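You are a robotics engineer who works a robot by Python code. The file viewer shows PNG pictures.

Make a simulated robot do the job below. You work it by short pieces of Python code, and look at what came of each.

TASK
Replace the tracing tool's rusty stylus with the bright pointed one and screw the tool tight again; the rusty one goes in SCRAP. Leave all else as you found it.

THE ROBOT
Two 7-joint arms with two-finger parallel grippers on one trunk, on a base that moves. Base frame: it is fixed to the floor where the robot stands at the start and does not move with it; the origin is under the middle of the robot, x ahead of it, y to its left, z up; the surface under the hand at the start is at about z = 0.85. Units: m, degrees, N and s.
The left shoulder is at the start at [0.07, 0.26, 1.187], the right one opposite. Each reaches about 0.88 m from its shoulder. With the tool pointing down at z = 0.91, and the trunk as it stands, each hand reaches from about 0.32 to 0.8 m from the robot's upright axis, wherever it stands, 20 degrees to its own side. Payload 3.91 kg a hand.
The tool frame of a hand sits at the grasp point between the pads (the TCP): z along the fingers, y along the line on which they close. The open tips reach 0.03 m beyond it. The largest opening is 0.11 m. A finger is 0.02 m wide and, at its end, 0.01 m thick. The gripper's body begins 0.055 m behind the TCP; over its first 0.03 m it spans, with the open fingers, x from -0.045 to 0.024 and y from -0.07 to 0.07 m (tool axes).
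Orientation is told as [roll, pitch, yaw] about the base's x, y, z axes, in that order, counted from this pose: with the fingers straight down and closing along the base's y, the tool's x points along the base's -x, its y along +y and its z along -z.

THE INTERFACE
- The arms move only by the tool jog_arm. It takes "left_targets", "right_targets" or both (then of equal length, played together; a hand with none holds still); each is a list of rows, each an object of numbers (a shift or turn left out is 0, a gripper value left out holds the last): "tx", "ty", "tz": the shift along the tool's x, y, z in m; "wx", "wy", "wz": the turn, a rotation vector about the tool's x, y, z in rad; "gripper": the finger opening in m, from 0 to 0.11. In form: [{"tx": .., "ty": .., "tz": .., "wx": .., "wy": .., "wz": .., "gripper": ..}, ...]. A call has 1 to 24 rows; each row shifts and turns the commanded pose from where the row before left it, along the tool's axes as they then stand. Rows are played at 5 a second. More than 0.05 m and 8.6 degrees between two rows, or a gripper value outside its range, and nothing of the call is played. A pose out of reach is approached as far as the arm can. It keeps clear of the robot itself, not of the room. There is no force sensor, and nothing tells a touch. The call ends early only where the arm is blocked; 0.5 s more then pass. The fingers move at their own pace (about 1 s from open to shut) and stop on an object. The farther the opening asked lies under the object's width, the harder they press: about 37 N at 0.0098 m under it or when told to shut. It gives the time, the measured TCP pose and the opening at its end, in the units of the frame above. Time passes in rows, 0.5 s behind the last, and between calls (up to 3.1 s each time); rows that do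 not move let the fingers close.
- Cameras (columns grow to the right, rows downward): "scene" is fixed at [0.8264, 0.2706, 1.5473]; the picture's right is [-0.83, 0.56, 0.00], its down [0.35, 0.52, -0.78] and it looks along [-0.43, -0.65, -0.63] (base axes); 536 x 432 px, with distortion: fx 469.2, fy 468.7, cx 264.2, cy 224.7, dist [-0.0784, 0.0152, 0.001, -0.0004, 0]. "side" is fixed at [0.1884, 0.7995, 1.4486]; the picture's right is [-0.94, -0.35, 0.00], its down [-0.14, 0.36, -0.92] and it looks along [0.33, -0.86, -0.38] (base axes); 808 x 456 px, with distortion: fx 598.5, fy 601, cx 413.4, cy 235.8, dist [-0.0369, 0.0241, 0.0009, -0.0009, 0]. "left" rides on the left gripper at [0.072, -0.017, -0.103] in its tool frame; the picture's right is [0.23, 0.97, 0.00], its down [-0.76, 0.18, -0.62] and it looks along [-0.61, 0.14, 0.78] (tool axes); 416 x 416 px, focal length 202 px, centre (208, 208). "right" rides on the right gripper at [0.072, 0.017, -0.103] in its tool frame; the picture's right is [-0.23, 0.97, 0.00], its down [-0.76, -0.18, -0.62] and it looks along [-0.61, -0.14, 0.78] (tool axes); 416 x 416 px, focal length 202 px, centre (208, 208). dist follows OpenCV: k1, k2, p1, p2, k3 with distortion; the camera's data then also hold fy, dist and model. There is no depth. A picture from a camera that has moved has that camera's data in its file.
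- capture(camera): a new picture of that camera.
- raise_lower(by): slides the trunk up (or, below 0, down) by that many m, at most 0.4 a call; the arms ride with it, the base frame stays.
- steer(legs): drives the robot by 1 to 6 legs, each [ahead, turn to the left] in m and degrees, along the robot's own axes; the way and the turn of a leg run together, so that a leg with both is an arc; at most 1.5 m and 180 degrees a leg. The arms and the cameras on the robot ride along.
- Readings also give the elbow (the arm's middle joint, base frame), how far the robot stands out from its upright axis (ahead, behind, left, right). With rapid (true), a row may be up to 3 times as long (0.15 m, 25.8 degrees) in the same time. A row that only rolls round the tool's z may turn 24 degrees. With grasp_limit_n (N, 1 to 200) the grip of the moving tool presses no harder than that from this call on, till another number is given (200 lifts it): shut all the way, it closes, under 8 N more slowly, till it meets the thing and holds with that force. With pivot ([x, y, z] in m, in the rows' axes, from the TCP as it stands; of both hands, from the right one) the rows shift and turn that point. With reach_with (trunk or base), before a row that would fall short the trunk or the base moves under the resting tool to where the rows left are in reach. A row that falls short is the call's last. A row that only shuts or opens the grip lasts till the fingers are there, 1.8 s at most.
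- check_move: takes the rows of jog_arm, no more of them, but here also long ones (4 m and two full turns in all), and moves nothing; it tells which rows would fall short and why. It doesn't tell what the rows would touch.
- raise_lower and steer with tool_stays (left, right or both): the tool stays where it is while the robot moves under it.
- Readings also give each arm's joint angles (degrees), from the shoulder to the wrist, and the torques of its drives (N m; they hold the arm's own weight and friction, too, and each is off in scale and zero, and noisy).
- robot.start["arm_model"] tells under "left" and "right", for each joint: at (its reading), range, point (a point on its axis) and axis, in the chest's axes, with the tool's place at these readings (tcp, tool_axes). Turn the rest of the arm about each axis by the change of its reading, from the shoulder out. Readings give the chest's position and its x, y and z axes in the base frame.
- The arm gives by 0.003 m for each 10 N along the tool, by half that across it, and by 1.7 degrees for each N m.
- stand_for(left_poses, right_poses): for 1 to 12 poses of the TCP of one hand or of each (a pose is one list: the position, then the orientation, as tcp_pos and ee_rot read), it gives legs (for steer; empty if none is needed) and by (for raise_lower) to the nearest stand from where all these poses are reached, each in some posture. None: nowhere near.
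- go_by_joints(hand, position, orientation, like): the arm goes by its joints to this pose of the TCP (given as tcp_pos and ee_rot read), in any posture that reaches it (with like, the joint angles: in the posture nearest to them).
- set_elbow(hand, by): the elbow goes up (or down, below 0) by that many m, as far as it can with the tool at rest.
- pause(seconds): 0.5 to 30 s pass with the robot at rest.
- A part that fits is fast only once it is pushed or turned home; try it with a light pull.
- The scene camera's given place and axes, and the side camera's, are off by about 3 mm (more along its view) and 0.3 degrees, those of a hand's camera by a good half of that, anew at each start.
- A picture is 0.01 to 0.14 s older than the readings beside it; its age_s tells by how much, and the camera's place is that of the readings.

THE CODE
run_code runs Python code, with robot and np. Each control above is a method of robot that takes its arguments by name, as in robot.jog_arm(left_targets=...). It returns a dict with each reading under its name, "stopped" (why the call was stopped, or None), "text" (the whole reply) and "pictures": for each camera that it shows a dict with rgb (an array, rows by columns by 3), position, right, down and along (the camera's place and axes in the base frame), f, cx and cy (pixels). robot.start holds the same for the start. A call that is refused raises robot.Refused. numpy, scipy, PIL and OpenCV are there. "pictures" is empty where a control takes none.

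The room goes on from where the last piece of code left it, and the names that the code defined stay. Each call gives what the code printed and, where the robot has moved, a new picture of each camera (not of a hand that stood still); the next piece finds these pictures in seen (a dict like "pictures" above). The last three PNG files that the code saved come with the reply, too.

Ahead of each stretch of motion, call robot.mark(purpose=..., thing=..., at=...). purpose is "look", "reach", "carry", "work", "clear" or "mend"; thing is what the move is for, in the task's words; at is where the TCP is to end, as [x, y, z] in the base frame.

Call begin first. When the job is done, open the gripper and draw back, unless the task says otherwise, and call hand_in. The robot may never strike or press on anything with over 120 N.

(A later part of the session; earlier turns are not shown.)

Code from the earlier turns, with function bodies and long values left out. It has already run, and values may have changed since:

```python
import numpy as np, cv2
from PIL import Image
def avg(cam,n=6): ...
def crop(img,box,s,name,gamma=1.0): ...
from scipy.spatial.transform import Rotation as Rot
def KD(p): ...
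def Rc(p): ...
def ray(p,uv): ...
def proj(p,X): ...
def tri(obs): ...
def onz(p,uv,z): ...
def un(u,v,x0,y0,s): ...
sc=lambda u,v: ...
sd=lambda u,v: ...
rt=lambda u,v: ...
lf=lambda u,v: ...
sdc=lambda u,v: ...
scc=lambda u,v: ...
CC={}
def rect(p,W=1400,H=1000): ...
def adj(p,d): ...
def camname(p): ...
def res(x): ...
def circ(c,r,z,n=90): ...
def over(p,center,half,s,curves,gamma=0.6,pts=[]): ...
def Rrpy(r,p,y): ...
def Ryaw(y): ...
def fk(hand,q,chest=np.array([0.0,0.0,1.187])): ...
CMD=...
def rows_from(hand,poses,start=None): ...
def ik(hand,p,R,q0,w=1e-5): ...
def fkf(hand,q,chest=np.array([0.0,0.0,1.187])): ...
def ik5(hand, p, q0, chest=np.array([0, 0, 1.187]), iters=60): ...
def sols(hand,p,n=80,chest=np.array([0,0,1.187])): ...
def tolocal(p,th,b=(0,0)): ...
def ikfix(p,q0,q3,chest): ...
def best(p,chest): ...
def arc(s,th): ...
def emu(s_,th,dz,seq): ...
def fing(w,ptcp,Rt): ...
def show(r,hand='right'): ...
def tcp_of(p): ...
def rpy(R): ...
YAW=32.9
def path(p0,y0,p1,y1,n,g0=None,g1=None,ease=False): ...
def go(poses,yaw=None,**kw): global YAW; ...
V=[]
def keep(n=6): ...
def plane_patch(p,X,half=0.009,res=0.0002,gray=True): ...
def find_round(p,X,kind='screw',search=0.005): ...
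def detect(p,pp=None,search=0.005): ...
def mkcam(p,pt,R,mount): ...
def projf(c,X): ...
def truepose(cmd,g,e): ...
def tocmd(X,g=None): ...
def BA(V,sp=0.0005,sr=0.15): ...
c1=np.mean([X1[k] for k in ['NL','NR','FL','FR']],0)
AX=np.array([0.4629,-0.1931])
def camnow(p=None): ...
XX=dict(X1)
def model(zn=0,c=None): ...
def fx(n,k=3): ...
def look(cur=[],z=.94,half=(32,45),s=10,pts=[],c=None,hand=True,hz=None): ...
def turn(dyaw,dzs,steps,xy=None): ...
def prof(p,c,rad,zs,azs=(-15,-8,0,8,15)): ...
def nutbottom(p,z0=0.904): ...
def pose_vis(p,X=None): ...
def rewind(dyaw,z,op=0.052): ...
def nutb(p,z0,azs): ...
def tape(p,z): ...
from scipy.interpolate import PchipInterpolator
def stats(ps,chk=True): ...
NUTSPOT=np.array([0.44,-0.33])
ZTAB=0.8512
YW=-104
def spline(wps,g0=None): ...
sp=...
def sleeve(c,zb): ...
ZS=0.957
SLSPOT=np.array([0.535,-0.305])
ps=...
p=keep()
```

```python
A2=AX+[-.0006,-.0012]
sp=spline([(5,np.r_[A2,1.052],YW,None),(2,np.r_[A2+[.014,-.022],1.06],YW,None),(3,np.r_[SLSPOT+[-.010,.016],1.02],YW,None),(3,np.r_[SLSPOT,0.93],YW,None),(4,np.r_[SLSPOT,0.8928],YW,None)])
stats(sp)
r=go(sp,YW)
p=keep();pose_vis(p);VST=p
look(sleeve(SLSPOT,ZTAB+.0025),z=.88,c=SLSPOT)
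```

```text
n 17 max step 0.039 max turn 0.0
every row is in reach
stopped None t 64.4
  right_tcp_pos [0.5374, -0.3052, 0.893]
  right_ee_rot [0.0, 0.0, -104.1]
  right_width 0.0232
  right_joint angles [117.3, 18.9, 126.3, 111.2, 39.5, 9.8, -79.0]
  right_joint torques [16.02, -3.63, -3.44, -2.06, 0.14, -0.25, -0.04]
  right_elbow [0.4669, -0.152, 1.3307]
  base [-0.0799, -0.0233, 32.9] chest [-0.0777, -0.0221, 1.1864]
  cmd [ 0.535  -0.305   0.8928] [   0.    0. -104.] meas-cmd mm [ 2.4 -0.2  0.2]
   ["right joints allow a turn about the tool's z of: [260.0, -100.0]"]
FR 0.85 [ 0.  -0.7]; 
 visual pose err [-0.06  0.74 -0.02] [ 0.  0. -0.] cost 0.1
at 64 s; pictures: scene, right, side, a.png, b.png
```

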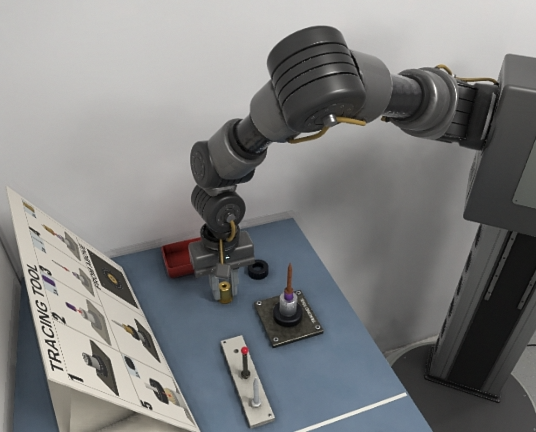

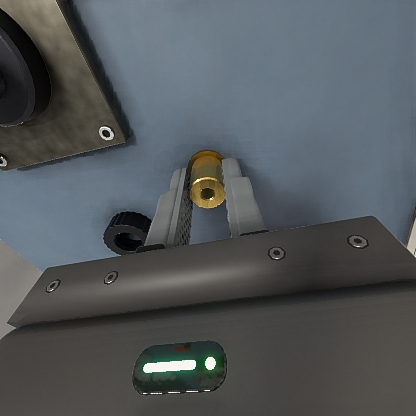

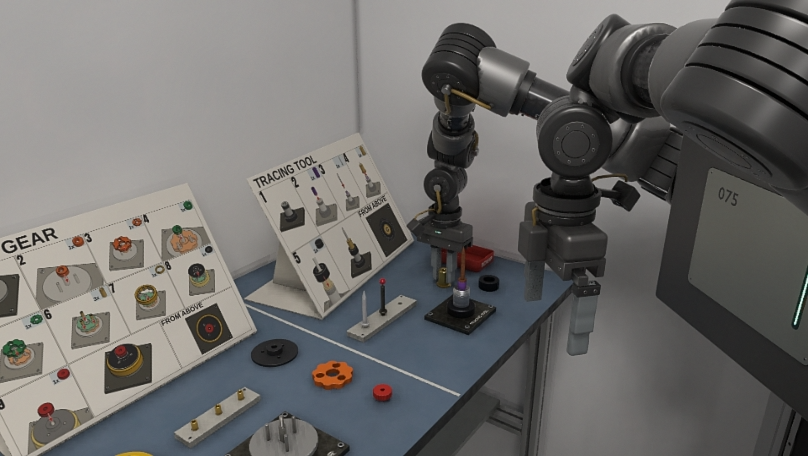

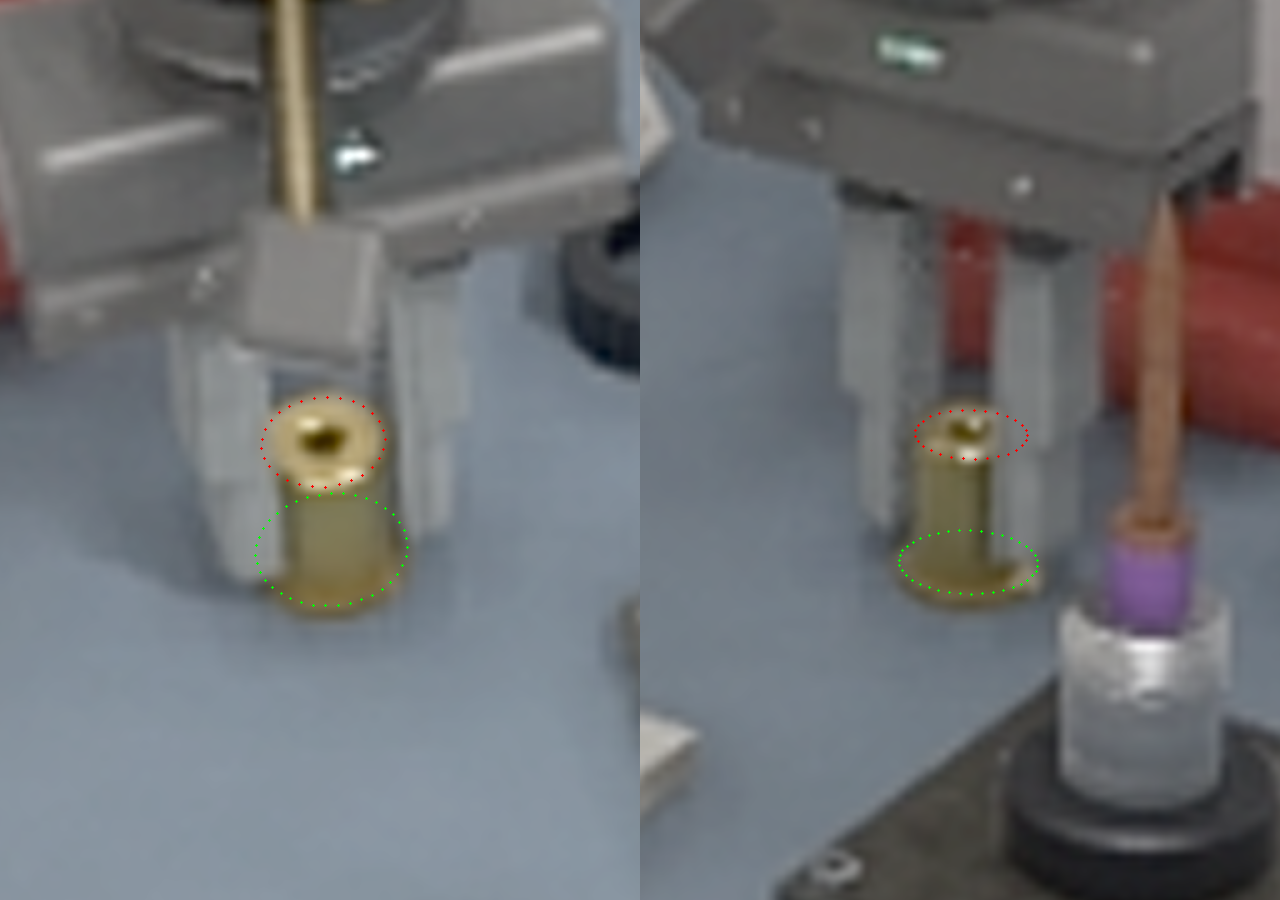

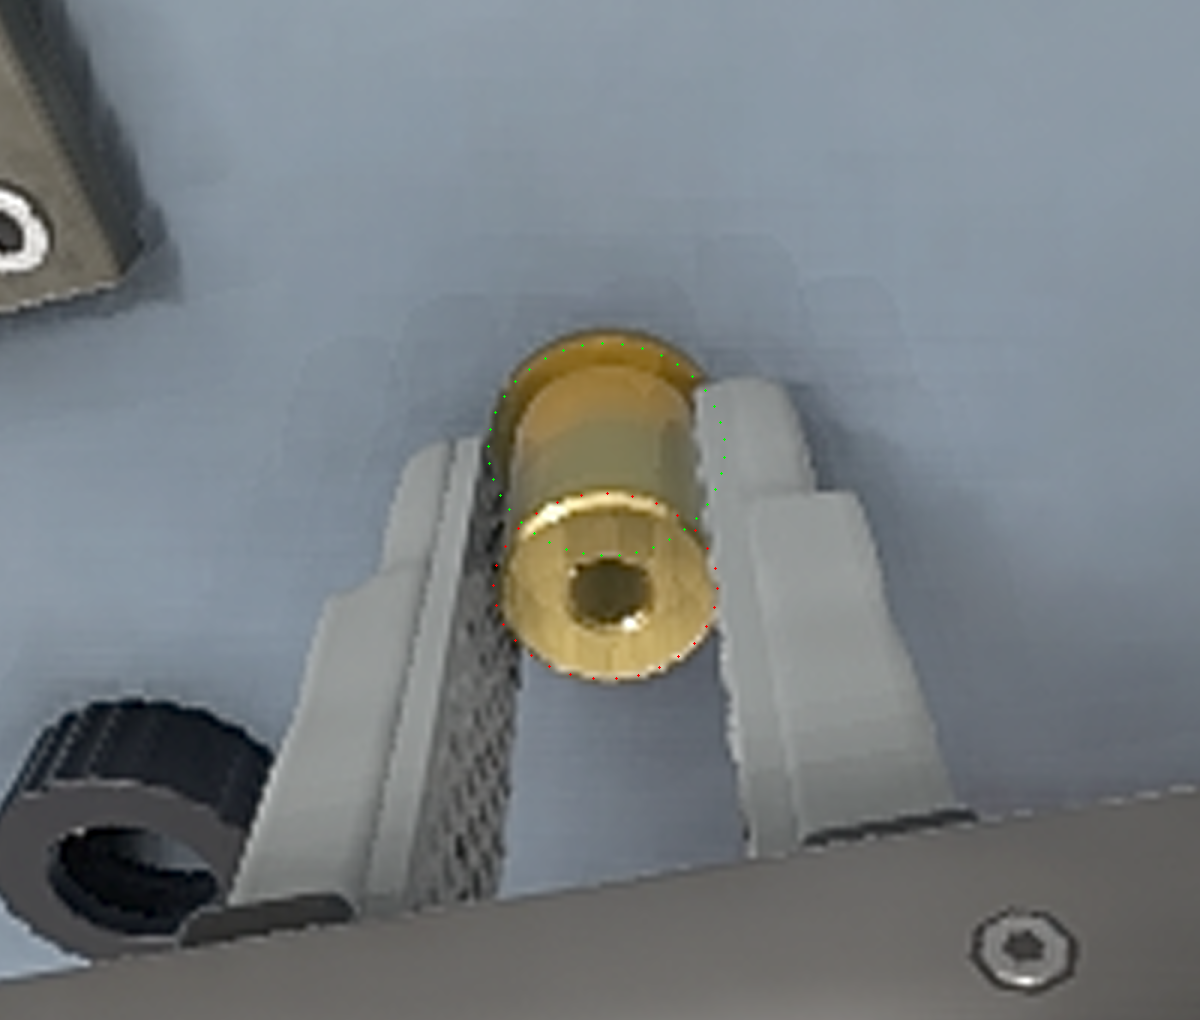

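```python
robot.mark(purpose='clear',thing="the tracing tool's brass sleeve",at=[*SLSPOT,0.94])
ps=[(np.r_[SLSPOT,0.8921],Ryaw(YW),None),(np.r_[SLSPOT,0.8921],Ryaw(YW),0.04)]+[(np.r_[SLSPOT,z],Ryaw(YW),None) for z in [.90,.918,.94]]
r=go(ps)
p=keep();pose_vis(p);VSL=p
robot.mark(purpose='reach',thing="the rusty stylus",at=[*AX,0.985])
sp=spline([(3,np.r_[SLSPOT+[-.04,.025],0.99],YW,0.04),(3,np.r_[AX+[-.008,-.04],1.008],YW,0.036),(4,np.r_[AX,1.0],YW,0.034),(2,np.r_[AX,0.992],YW,0.03)],0.04)
stats(sp)
r=go(sp,YW)
p=keep();pose_vis(p);VR0=p
look([],pts=[XX[k] for k in ['NL','NR','FL','FR','tip']])
```

```text
stopped None t 66.2
  right_tcp_pos [0.5365, -0.3047, 0.9373]
  right_ee_rot [0.0, 0.0, -104.1]
  right_width 0.0403
  right_joint angles [123.2, 16.7, 122.7, 113.0, 39.8, 14.7, -79.9]
  right_joint torques [15.47, -5.04, -3.4, -2.6, 0.26, -0.09, 0.02]
  right_elbow [0.4499, -0.1478, 1.3673]
  base [-0.0799, -0.0233, 32.9] chest [-0.0777, -0.0241, 1.187]
  cmd [ 0.535 -0.305  0.94 ] [   0.    0. -104.] meas-cmd mm [ 1.5  0.3 -2.7]
   ["right joints allow a turn about the tool's z of: [260.0, -90.0]"]
NR 0.63 [-2.3 -1. ]; FR 0.8 [-1.7 -1.1]; 
 visual pose err [ 1.35  1.03 -0.63] [ 0.   -0.01 -0.01] cost 0.4
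n 12 max step 0.0291 max turn 0.0
every row is in reach
stopped None t 68.8
  right_tcp_pos [0.4649, -0.1912, 0.9896]
  right_ee_rot [0.0, 0.0, -104.1]
  right_width 0.0298
  right_joint angles [130.3, -3.7, 124.9, 132.0, 41.6, 12.1, -73.7]
  right_joint torques [15.58, -1.08, -3.2, -1.66, 0.3, -0.26, -0.04]
  right_elbow [0.374, -0.0382, 1.4209]
  base [-0.0799, -0.0233, 32.9] chest [-0.0777, -0.024, 1.1869]
  cmd [ 0.4629 -0.1931  0.992 ] [   0.    0. -104.] meas-cmd mm [ 2.   1.9 -2.4]
   ["right joints allow a turn about the tool's z of: [240.0, -90.0]"]
NL 0.84 [-1.6 -1.4]; NR 0.4 [-0.8 -2.6]; FL 0.78 [-0.7 -1. ]; FR 0.88 [-0.8 -2. ]; hole 0.81 [-0.2 -0.2]; rackh1 0.9 [ 0.  -0.5]; 
 visual pose err [ 0.6   0.87 -1.85] [ 0.03 -0.07 -0.39] cost 6.9
at 69 s; pictures: scene, right, side, a.png, b.png
```

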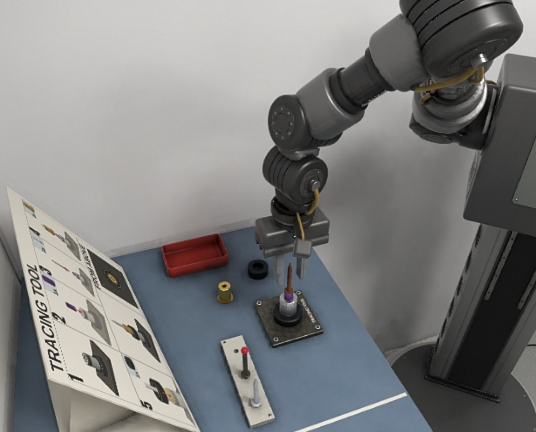

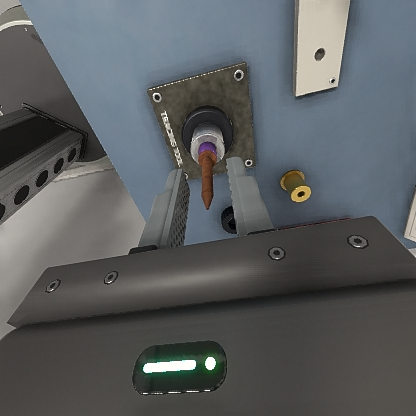

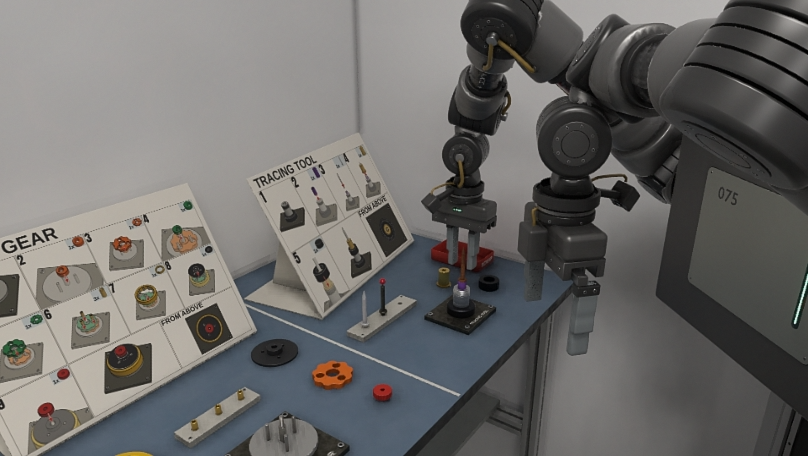

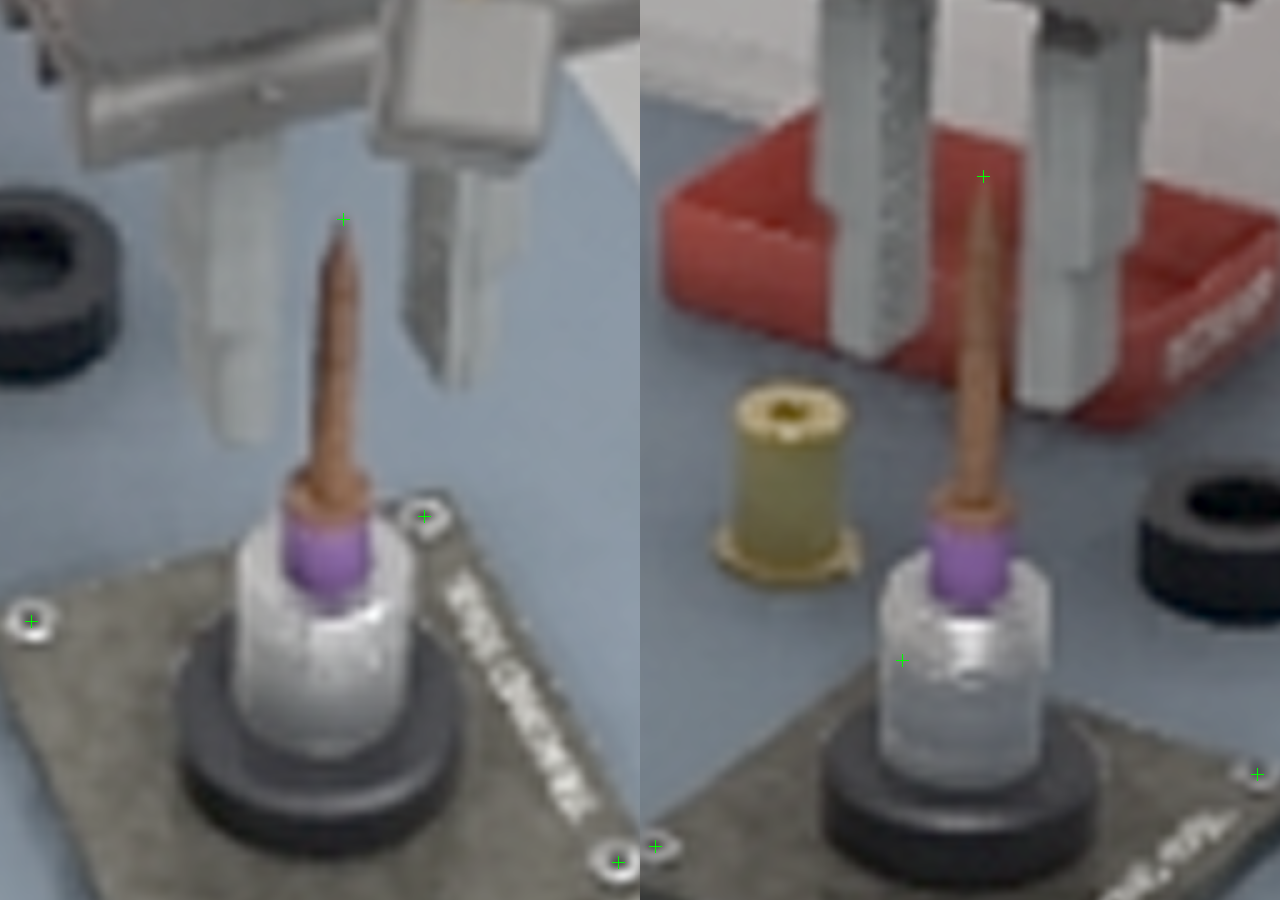

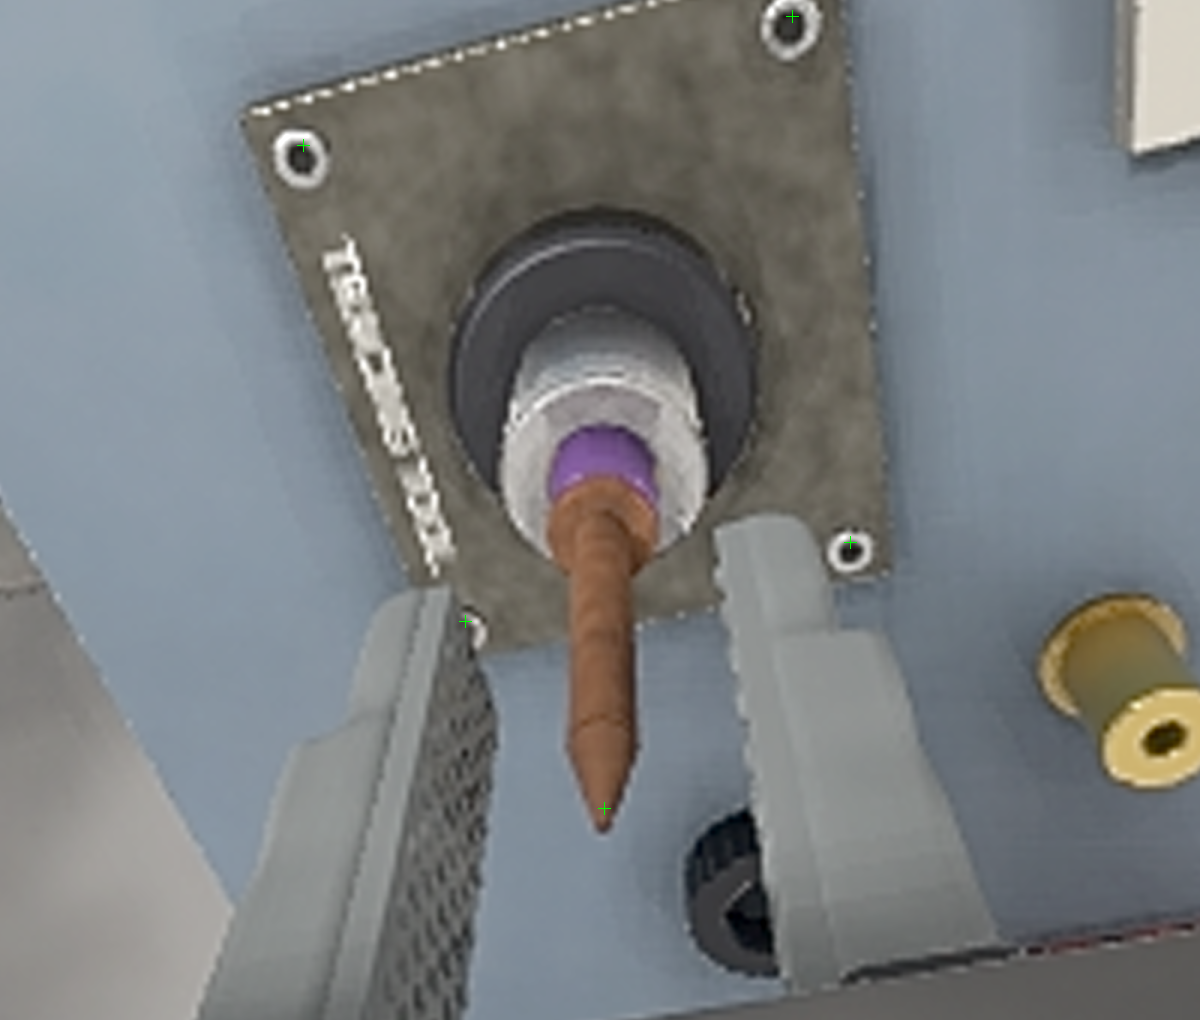

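```python
A3=AX+[-.0005,-.0007]
ps=[(np.r_[A3,.988],Ryaw(YW),.022),(np.r_[A3,.986],Ryaw(YW),.016),(np.r_[A3,.986],Ryaw(YW),0.0)]
r=go(ps)
p=keep();pose_vis(p);VR1=p
im1=over(p['cam'],[c1[0],c1[1],.95],(50,70),7,[],gamma=.7)[0]
robot.mark(purpose='carry',thing="the rusty stylus",at=[0.51,-0.42,0.90])
A4=A3+[0,-.0005]
ps=[(np.r_[A4,z],Ryaw(YW),None) for z in [.988,.992,.998,1.005,1.012,1.017,1.02]]
r=go(ps)
p=keep();pose_vis(p);VR2=p
look([],pts=[XX[k] for k in ['NL','NR','FL','FR']])
im2=over(p['cam'],[c1[0],c1[1],.96],(50,70),7,[],gamma=.7)[0]
Image.fromarray(np.hstack([im1,im2])).save('b.png')
```

```text
stopped None t 70.1
  right_tcp_pos [0.4638, -0.1929, 0.9832]
  right_ee_rot [0.0, 0.1, -104.1]
  right_width 0.0069
  right_joint angles [130.1, -2.6, 126.0, 131.9, 40.5, 11.2, -74.1]
  right_joint torques [15.4, -1.38, -2.8, -2.02, 0.23, -0.18, -0.02]
  right_elbow [0.379, -0.0457, 1.4169]
  base [-0.0799, -0.0233, 32.9] chest [-0.0779, -0.024, 1.1871]
  cmd [ 0.4624 -0.1938  0.986 ] [   0.    0. -104.] meas-cmd mm [ 1.4  0.9 -2.8]
   ["right joints allow a turn about the tool's z of: [240.0, -90.0]"]
NL 0.77 [-1.6 -0.2]; NR 0.61 [-2.3 -0.4]; FL 0.76 [-1.1 -0.1]; FR 0.85 [-1.2 -1. ]; hole 0.83 [-0.4  0.6]; rackh1 0.86 [-0.2  0.3]; 
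 visual pose err [ 0.95 -0.14 -1.69] [ 0.04 -0.02 -0.31] cost 7.4
stopped None t 72.0
  right_tcp_pos [0.462, -0.1932, 1.0189]
  right_ee_rot [0.0, 0.0, -104.1]
  right_width 0.0069
  right_joint angles [134.8, -5.0, 123.2, 132.2, 41.1, 17.0, -74.3]
  right_joint torques [15.84, -2.27, -3.17, -1.98, 0.25, -0.09, -0.05]
  right_elbow [0.3589, -0.0443, 1.441]
  base [-0.0799, -0.0233, 32.9] chest [-0.0778, -0.0239, 1.1871]
  cmd [ 0.4624 -0.1943  1.02  ] [   0.    0. -104.] meas-cmd mm [-0.4  1.1 -1.1]
   ["right joints allow a turn about the tool's z of: [240.0, -90.0]"]
NL 0.83 [ 0.7 -0.6]; NR 0.82 [ 0.8 -0.5]; FL 0.83 [ 0.6 -0.3]; FR 0.89 [ 0.7 -0.4]; hole 0.81 [0.8 0.6]; rackh1 0.88 [0.8 0.4]; 
 visual pose err [-0.8   0.26 -0.11] [ 0.02 -0.01 -0.28] cost 6.2
at 72 s; pictures: scene, right, side, a.png, b.png
```

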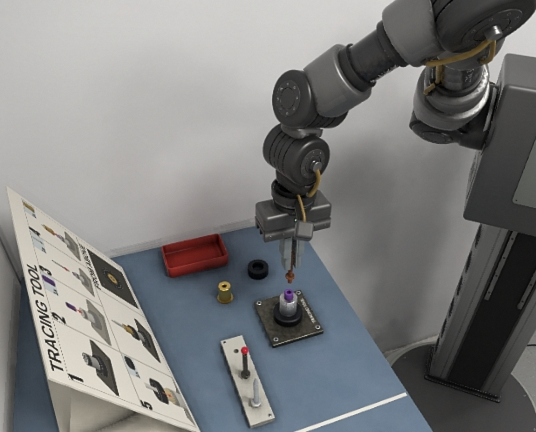

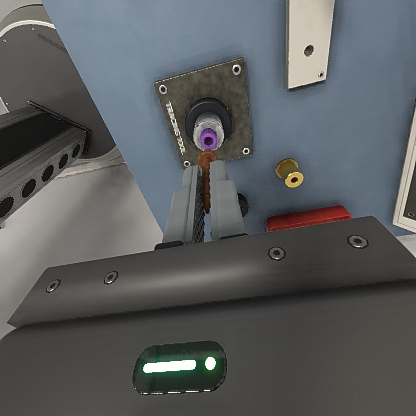

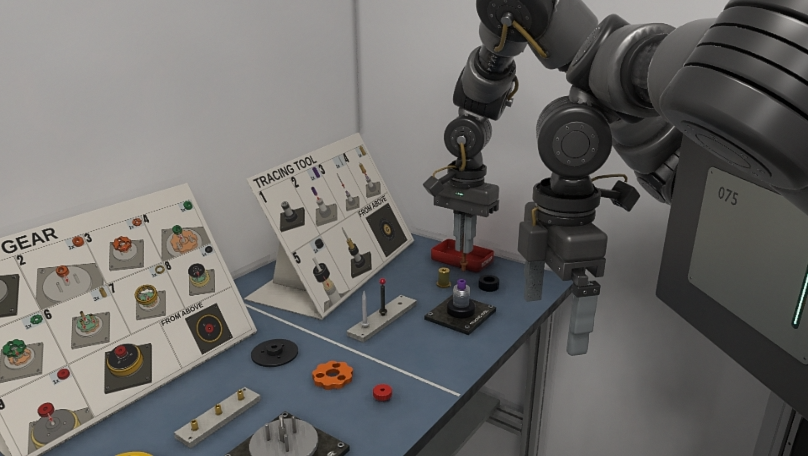

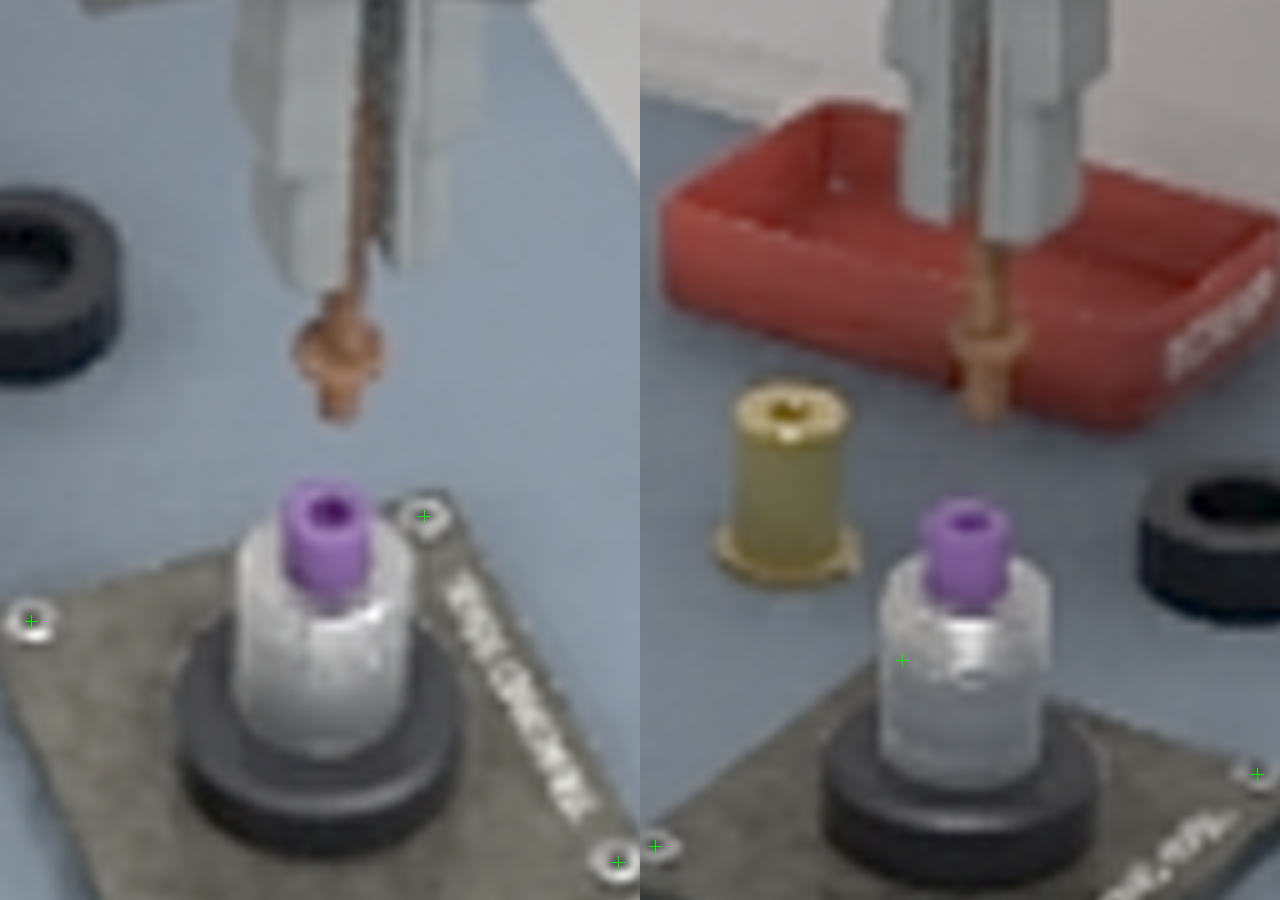

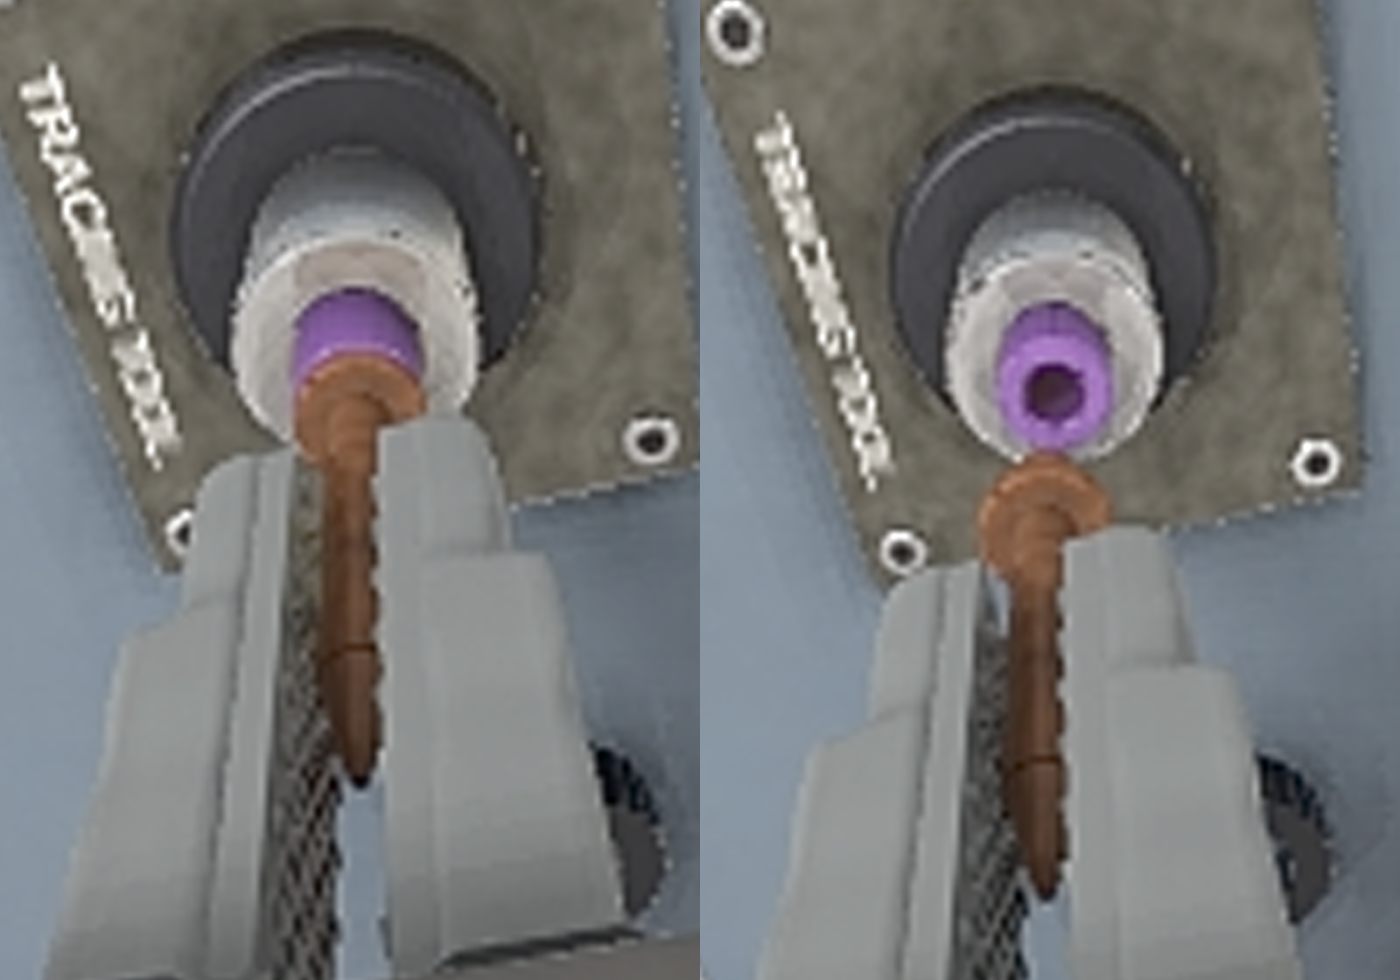

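```python
from scipy.spatial.transform import Slerp
def spline6(wps,g0=None):
    t=[0];Pp=[CMD['right'][0]];gs=[g0];Rs=[CMD['right'][1]]
    for n,p,R,g in wps:
        t.append(t[-1]+n);Pp.append(np.array(p,float));gs.append(g);Rs.append(R)
    f=PchipInterpolator(np.r_[-1,t,t[-1]+1],np.array([Pp[0]]+Pp+[Pp[-1]]),axis=0); sl=Slerp(t,Rot.from_matrix(Rs)); out=[]
    for i in range(1,t[-1]+1):
        k=np.searchsorted(t,i); g=gs[k]
        if g is not None and gs[k-1] is not None: g=gs[k-1]+(g-gs[k-1])*(i-t[k-1])/(t[k]-t[k-1])
        out.append((f(i),sl(i).as_matrix(),g))
    return out
u=np.array([0.968,-0.25,0]);nn=np.array([0.25,0.968,0])
TC=np.array([0.531,-0.4375,0.0])
def rectpts(c,hu,hn,z):
    L=[c+u*a+nn*b+[0,0,z] for a in np.linspace(-hu,hu,25) for b in(-hn,hn)]+[c+u*a+nn*b+[0,0,z] for b in np.linspace(-hn,hn,15) for a in(-hu,hu)]
    return np.array(L)
cur=[rectpts(TC,.066,.041,.881),rectpts(TC,.062,.037,.854)]
Image.fromarray(np.hstack([over(fx('scene'),TC+[0,0,.87],(45,32),9,cur)[0],over(V[0]['cam'],TC+[0,0,.87],(45,48),6,cur)[0]])).save('a.png')
def Rtilt(yaw,tilt): return Ryaw(yaw)@Rot.from_rotvec([0,np.radians(tilt),0]).as_matrix()
RT=Rtilt(-190,48); print(RT[:,2],RT[:,0])
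foot=TC+u*0.034+nn*0.006+[0,0,0.8605]
PT=foot-0.070*RT[:,2]; print(PT)
Rm=Slerp([0,1],Rot.from_matrix([Ryaw(YW),RT]))
sp=spline6([(2,np.r_[AX+[.003,-.025],1.03],Rm(2/13).as_matrix(),None),(7,PT+[-.012,.04,.085],Rm(9/13).as_matrix(),None),(4,PT+[0,0,.025],RT,None),(3,PT,RT,None)])
stats(sp)
# predicted arm places
base=np.array([-0.0778,-0.023]);th=32.9
def toW(p): return tolocal(p,-th)+np.r_[base,0]
q=np.array(r['right_joint angles']);Rb=Rot.from_euler('z',-th,degrees=True).as_matrix()
for pp,RR,_ in sp[1::2]:
    q,e=ik('right',tolocal(pp,th,base),Rb@RR,q); pts=[toW(a) for a in fk('right',q)[2]]
    print(q.round(0),round(e,4),'wall dist',[round(0.395+a@[.243,.97,0],3) for a in pts[3:]],'foot',(pp+RR[:,2]*.07).round(3))
```

```text
[ 0.73185479 -0.12904574 -0.66913061] [ 0.65896501 -0.11619331  0.74314483]
[ 0.51418216 -0.4311588   0.90733914]
n 16 max step 0.031 max turn 7.4
every row is in reach
[138.  -0. 119. 136.  42.  10. -70.] 0.0 wall dist [np.float64(0.402), np.float64(0.271), np.float64(0.279), np.float64(0.284)] foot [ 0.475 -0.214  0.961]
[140.   9. 114. 138.  43.   1. -69.] 0.0 wall dist [np.float64(0.348), np.float64(0.214), np.float64(0.226), np.float64(0.235)] foot [ 0.492 -0.255  0.959]
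[143.  21. 109. 137.  46.  -7. -69.] 0.0 wall dist [np.float64(0.275), np.float64(0.148), np.float64(0.166), np.float64(0.176)] foot [ 0.513 -0.314  0.951]
[146.  31. 105. 134.  49. -14. -66.] 0.0 wall dist [np.float64(0.208), np.float64(0.094), np.float64(0.117), np.float64(0.128)] foot [ 0.534 -0.369  0.941]
[147.  40. 105. 132.  51. -25. -61.] 0.0 wall dist [np.float64(0.159), np.float64(0.063), np.float64(0.095), np.float64(0.104)] foot [ 0.55  -0.405  0.925]
[147.  50. 109. 131.  53. -38. -58.] 0.0 wall dist [np.float64(0.11), np.float64(0.046), np.float64(0.087), np.float64(0.092)] foot [ 0.562 -0.433  0.897]
[147.  57. 113. 130.  53. -45. -57.] 0.0 wall dist [np.float64(0.083), np.float64(0.044), np.float64(0.092), np.float64(0.095)] foot [ 0.565 -0.44   0.874]
[146.  59. 115. 128.  52. -46. -58.] 0.0 wall dist [np.float64(0.073), np.float64(0.043), np.float64(0.092), np.float64(0.095)] foot [ 0.565 -0.44   0.86 ]
at 72 s; pictures: scene, side, a.png
```

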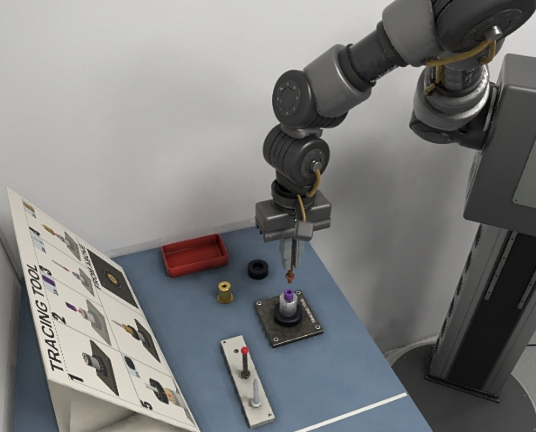

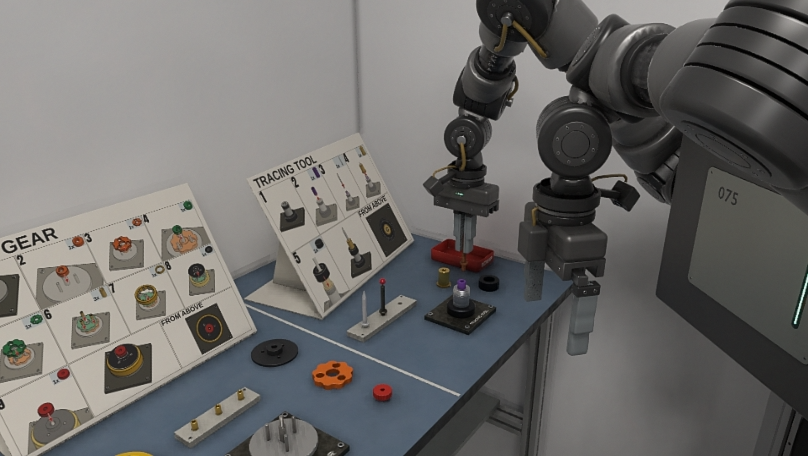

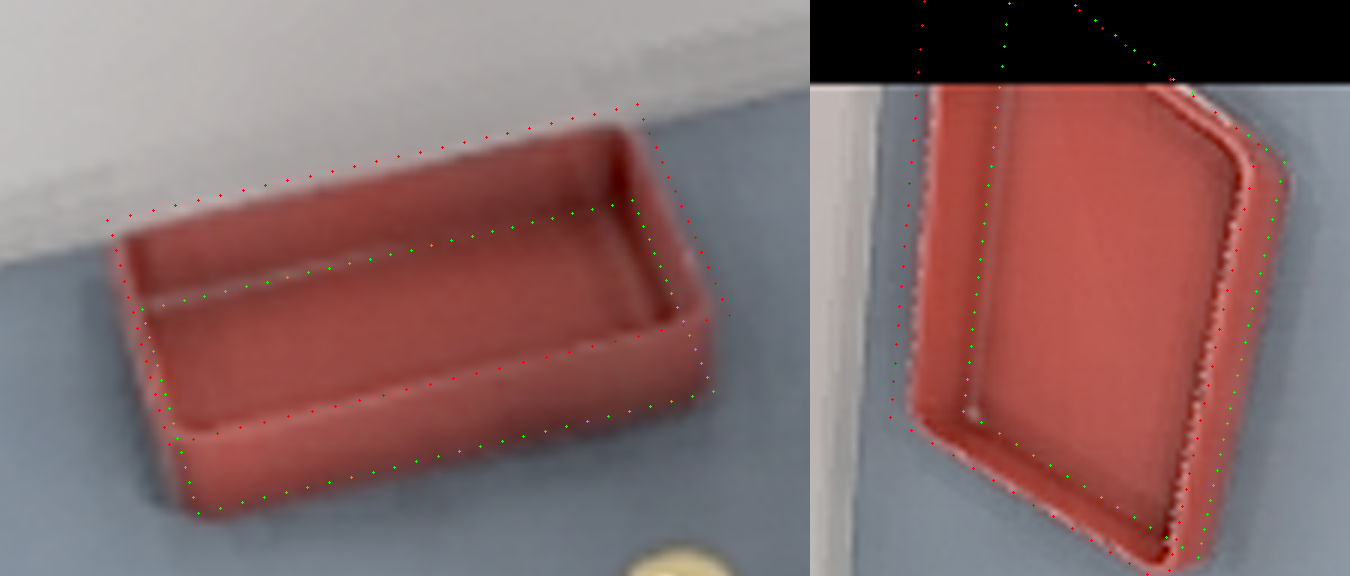

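```python
TC=np.array([0.5325,-0.4355,0.0])
cn=np.cross(CC['TL']-CC['BL'],CC['BR']-CC['BL']);cn/=np.linalg.norm(cn);cn*=-np.sign(cn[0])
def opt(az,tilt,yaw,verb=True):
    d=u*np.cos(np.radians(az))+nn*np.sin(np.radians(az))
    Rl=Rot.from_rotvec(np.cross([0,0,1],d)*np.radians(tilt)).as_matrix(); R=Rl@Ryaw(yaw)
    foot=TC-d*0.034+[0,0,.8605]; Pq=foot-0.07*R[:,2]
    q=np.array(r['right_joint angles']); sl=Slerp([0,1],Rot.from_matrix([Ryaw(YW),R]))
    for f in np.linspace(.2,1,5):
        q,e=ik('right',tolocal(CMD['right'][0]*(1-f)+Pq*f,th,base),Rb@sl(f).as_matrix(),q)
    pts=[toW(a) for a in fk('right',q)[2]][3:]+[Pq+R@[.085,.02,-.11]]
    if verb: print(az,tilt,yaw,q.round(0),round(e,4),'wall',[float(round(0.395+a@[.243,.97,0],3)) for a in pts],'card',[float(round((a-CC['BL'])@cn,3)) for a in pts])
    return Pq,R,d
for a in [(180,0,-104),(180,25,-194),(160,30,-194),(155,35,-200),(0,30,-194),(20,30,-174),(20,40,-174),(25,40,-169),(20,40,-104)]: opt(*a)
```

```text
180 0 -104 [124.  35. 116.  94.  41.  24. -86.] 0.0 wall [0.246, 0.1, 0.102, 0.102, 0.187] card [0.441, 0.296, 0.234, 0.206, 0.164]
180 25 -194 [130.  36. 116. 118.  37. -16. -14.] 0.0 wall [0.231, 0.098, 0.102, 0.102, 0.082] card [0.466, 0.364, 0.315, 0.27, 0.205]
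160 30 -194 [120.  28. 118. 122.  33. -26.  -6.] 0.0 wall [0.299, 0.146, 0.135, 0.126, 0.106] card [0.44, 0.356, 0.316, 0.272, 0.213]
155 35 -200 [115.  23. 120. 125.  31. -34.   6.] 0.0 wall [0.336, 0.17, 0.151, 0.138, 0.11] card [0.421, 0.352, 0.32, 0.275, 0.225]
0 30 -194 [124.  46. 134.  77.  24.  65.   2.] 0.0 wall [0.187, 0.099, 0.101, 0.101, 0.082] card [0.426, 0.233, 0.163, 0.163, 0.081]
20 30 -174 [118.  38. 130.  81.  26.  59. -15.] 0.0 wall [0.244, 0.138, 0.134, 0.125, 0.127] card [0.413, 0.23, 0.163, 0.162, 0.075]
20 40 -174 [112.  41. 138.  69.  22.  74. -14.] 0.0 wall [0.235, 0.149, 0.146, 0.135, 0.133] card [0.387, 0.188, 0.119, 0.127, 0.045]
25 40 -169 [111.  39. 135.  71.  23.  71. -18.] 0.0 wall [0.253, 0.162, 0.157, 0.143, 0.146] card [0.385, 0.189, 0.121, 0.129, 0.046]
20 40 -104 [110.  42. 134.  67.  38.  73. -73.] 0.0 wall [0.234, 0.135, 0.147, 0.135, 0.211] card [0.381, 0.188, 0.118, 0.127, 0.096]
at 72 s; pictures: none, as the robot has not moved
```

```python
PT,RT,dl=opt(155,40,-205)
Rm=Slerp([0,1],Rot.from_matrix([CMD['right'][1],RT]))
sp=spline6([(2,np.r_[AX+[.003,-.022],1.028],Rm(2/14).as_matrix(),None),(7,PT+[-.012,.05,.085],Rm(9/14).as_matrix(),None),(5,PT+[0,0,.018],RT,None),(2,PT,RT,None)])
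stats(sp)
q=np.array(r['right_joint angles'])
for pp,RR,_ in sp[1::2]:
    q,e=ik('right',tolocal(pp,th,base),Rb@RR,q); pts=[toW(a) for a in fk('right',q)[2]]
    print(q.round(0),'wall',[float(round(0.395+a@[.243,.97,0],3)) for a in pts[3:]],'foot',(pp+RR[:,2]*.07).round(3))
robot.mark(purpose='carry',thing="the rusty stylus",at=PT.tolist())
r=go(sp,-205)
p=keep()
look([],z=.89,c=TC,half=(40,45),s=8,pts=[PT+RT[:,2]*.07])
```

```text
155 40 -205 [110.  21. 121. 128.  30. -43.  15.] 0.0 wall [0.359, 0.183, 0.159, 0.144, 0.11] card [0.404, 0.351, 0.325, 0.279, 0.239]
n 16 max step 0.0297 max turn 7.6
every row is in reach
[137.  -3. 120. 136.  41.  10. -67.] wall [0.421, 0.288, 0.293, 0.295] foot [ 0.474 -0.215  0.958]
[137.   2. 116. 137.  41.   2. -60.] wall [0.393, 0.251, 0.254, 0.257] foot [ 0.492 -0.256  0.957]
[136.  10. 112. 136.  40.  -6. -54.] wall [0.353, 0.206, 0.209, 0.21] foot [ 0.515 -0.315  0.951]
[135.  17. 110. 133.  40. -14. -45.] wall [0.32, 0.17, 0.172, 0.171] foot [ 0.536 -0.37   0.942]
[132.  21. 111. 132.  39. -23. -32.] wall [0.309, 0.157, 0.157, 0.152] foot [ 0.548 -0.407  0.929]
[124.  24. 115. 130.  36. -33. -14.] wall [0.313, 0.157, 0.15, 0.141] foot [ 0.556 -0.439  0.903]
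[115.  21. 120. 129.  29. -41.  12.] wall [0.348, 0.181, 0.159, 0.144] foot [ 0.559 -0.457  0.879]
[111.  22. 122. 128.  28. -43.  15.] wall [0.35, 0.183, 0.159, 0.144] foot [ 0.559 -0.457  0.86 ]
stopped None t 75.7
  right_tcp_pos [0.5261, -0.4271, 0.9108]
  right_ee_rot [11.9, 38.6, 159.2]
  right_width 0.0069
  right_joint angles [110.4, 21.5, 122.5, 127.1, 27.4, -42.6, 15.9]
  right_joint torques [14.3, -3.69, -4.33, -0.13, -0.12, -0.48, -0.06]
  right_elbow [0.4835, -0.1561, 1.29]
  base [-0.0799, -0.0233, 32.9] chest [-0.0781, -0.0236, 1.1875]
  cmd [ 0.524  -0.4285  0.9141] [ 11.85  38.48 159.15] meas-cmd mm [ 2.1  1.4 -3.3]
   ["right joints allow a turn about the tool's z of: [160.0, -190.0]"]
at 76 s; pictures: scene, right, side, a.png, b.png
```

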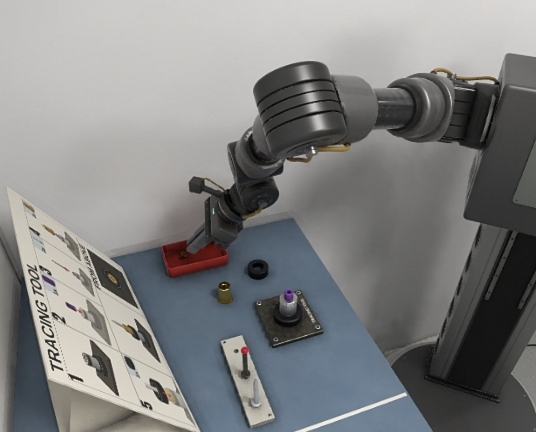

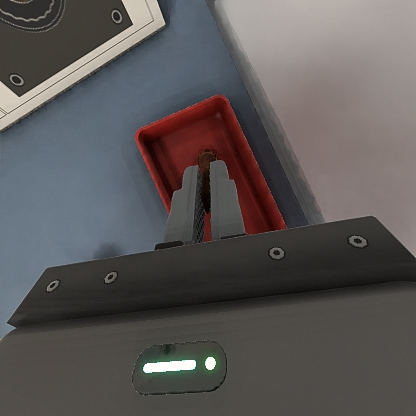

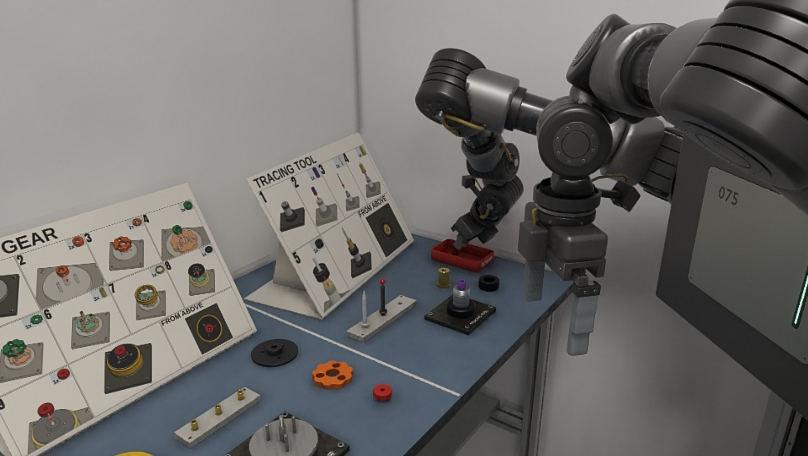

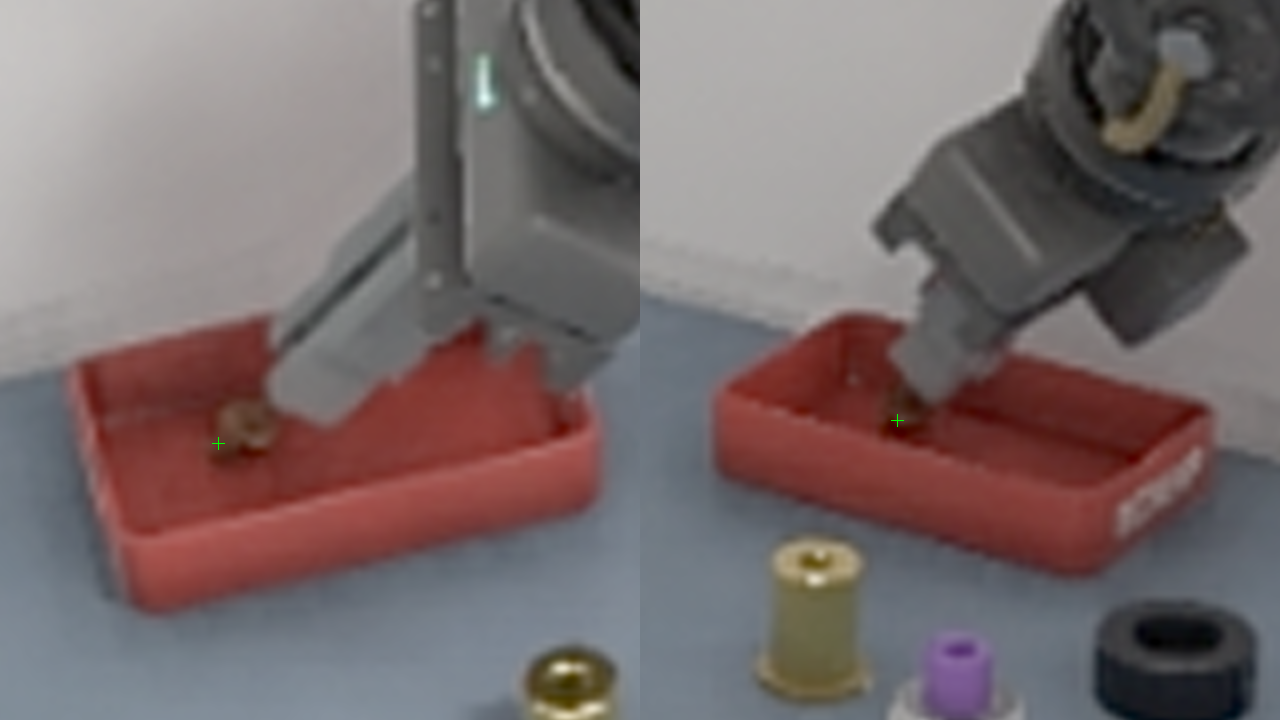

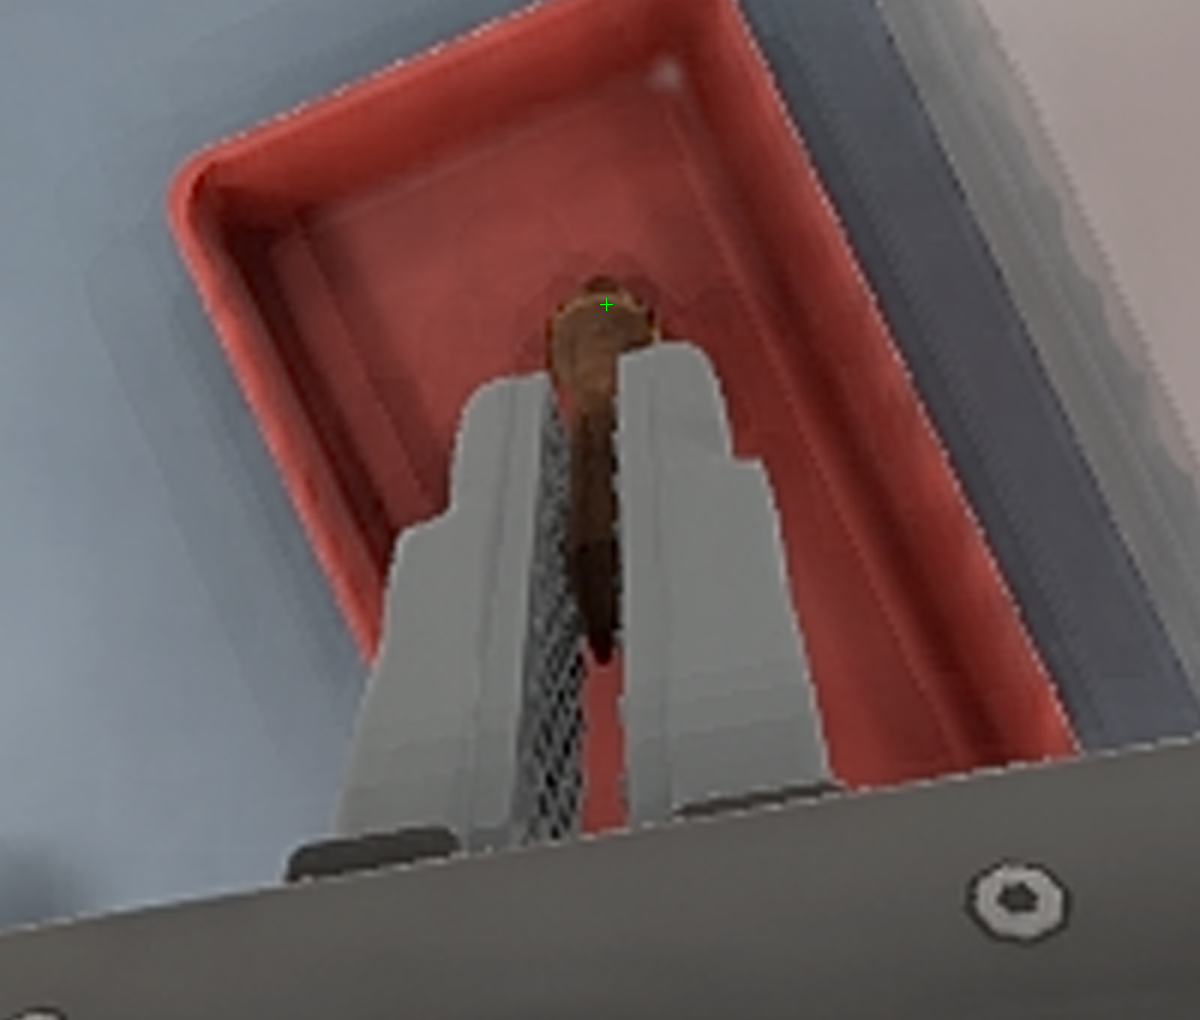

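```python
robot.mark(purpose='clear',thing="the rusty stylus",at=(PT+[-.005,.01,.04]).tolist())
ps=[(PT,RT,0.026),(PT+[-.001,.002,.008],RT,0.028),(PT+[-.003,.006,.024],RT,0.03),(PT+[-.005,.012,.045],RT,0.03)]
r=go(ps)
p=keep()
look([],z=.89,c=TC,half=(40,45),s=8,hz=.87)
print(XX['newcollar'],XX['newtip'],XX['ball'],XX['hole'])
```

```text
stopped None t 77.3
  right_tcp_pos [0.5232, -0.4142, 0.9571]
  right_ee_rot [11.9, 38.5, 159.2]
  right_width 0.0299
  right_joint angles [117.6, 17.7, 117.3, 131.6, 29.7, -38.3, 11.8]
  right_joint torques [13.89, -4.52, -4.1, -0.77, -0.4, -0.73, 0.02]
  right_elbow [0.4644, -0.148, 1.3404]
  base [-0.0799, -0.0233, 32.9] chest [-0.078, -0.024, 1.1874]
  cmd [ 0.519  -0.4165  0.9591] [ 11.85  38.48 159.15] meas-cmd mm [ 4.2  2.3 -2. ]
   ["right joints allow a turn about the tool's z of: [160.0, -180.0]"]
[ 0.61308637 -0.07193835  0.86722495] [ 0.61265374 -0.07121182  0.93764774] [ 0.59944469 -0.12494647  0.93414359] [ 0.58572566 -0.17780998  0.86215862]
at 77 s; pictures: scene, right, side, a.png, b.png
```

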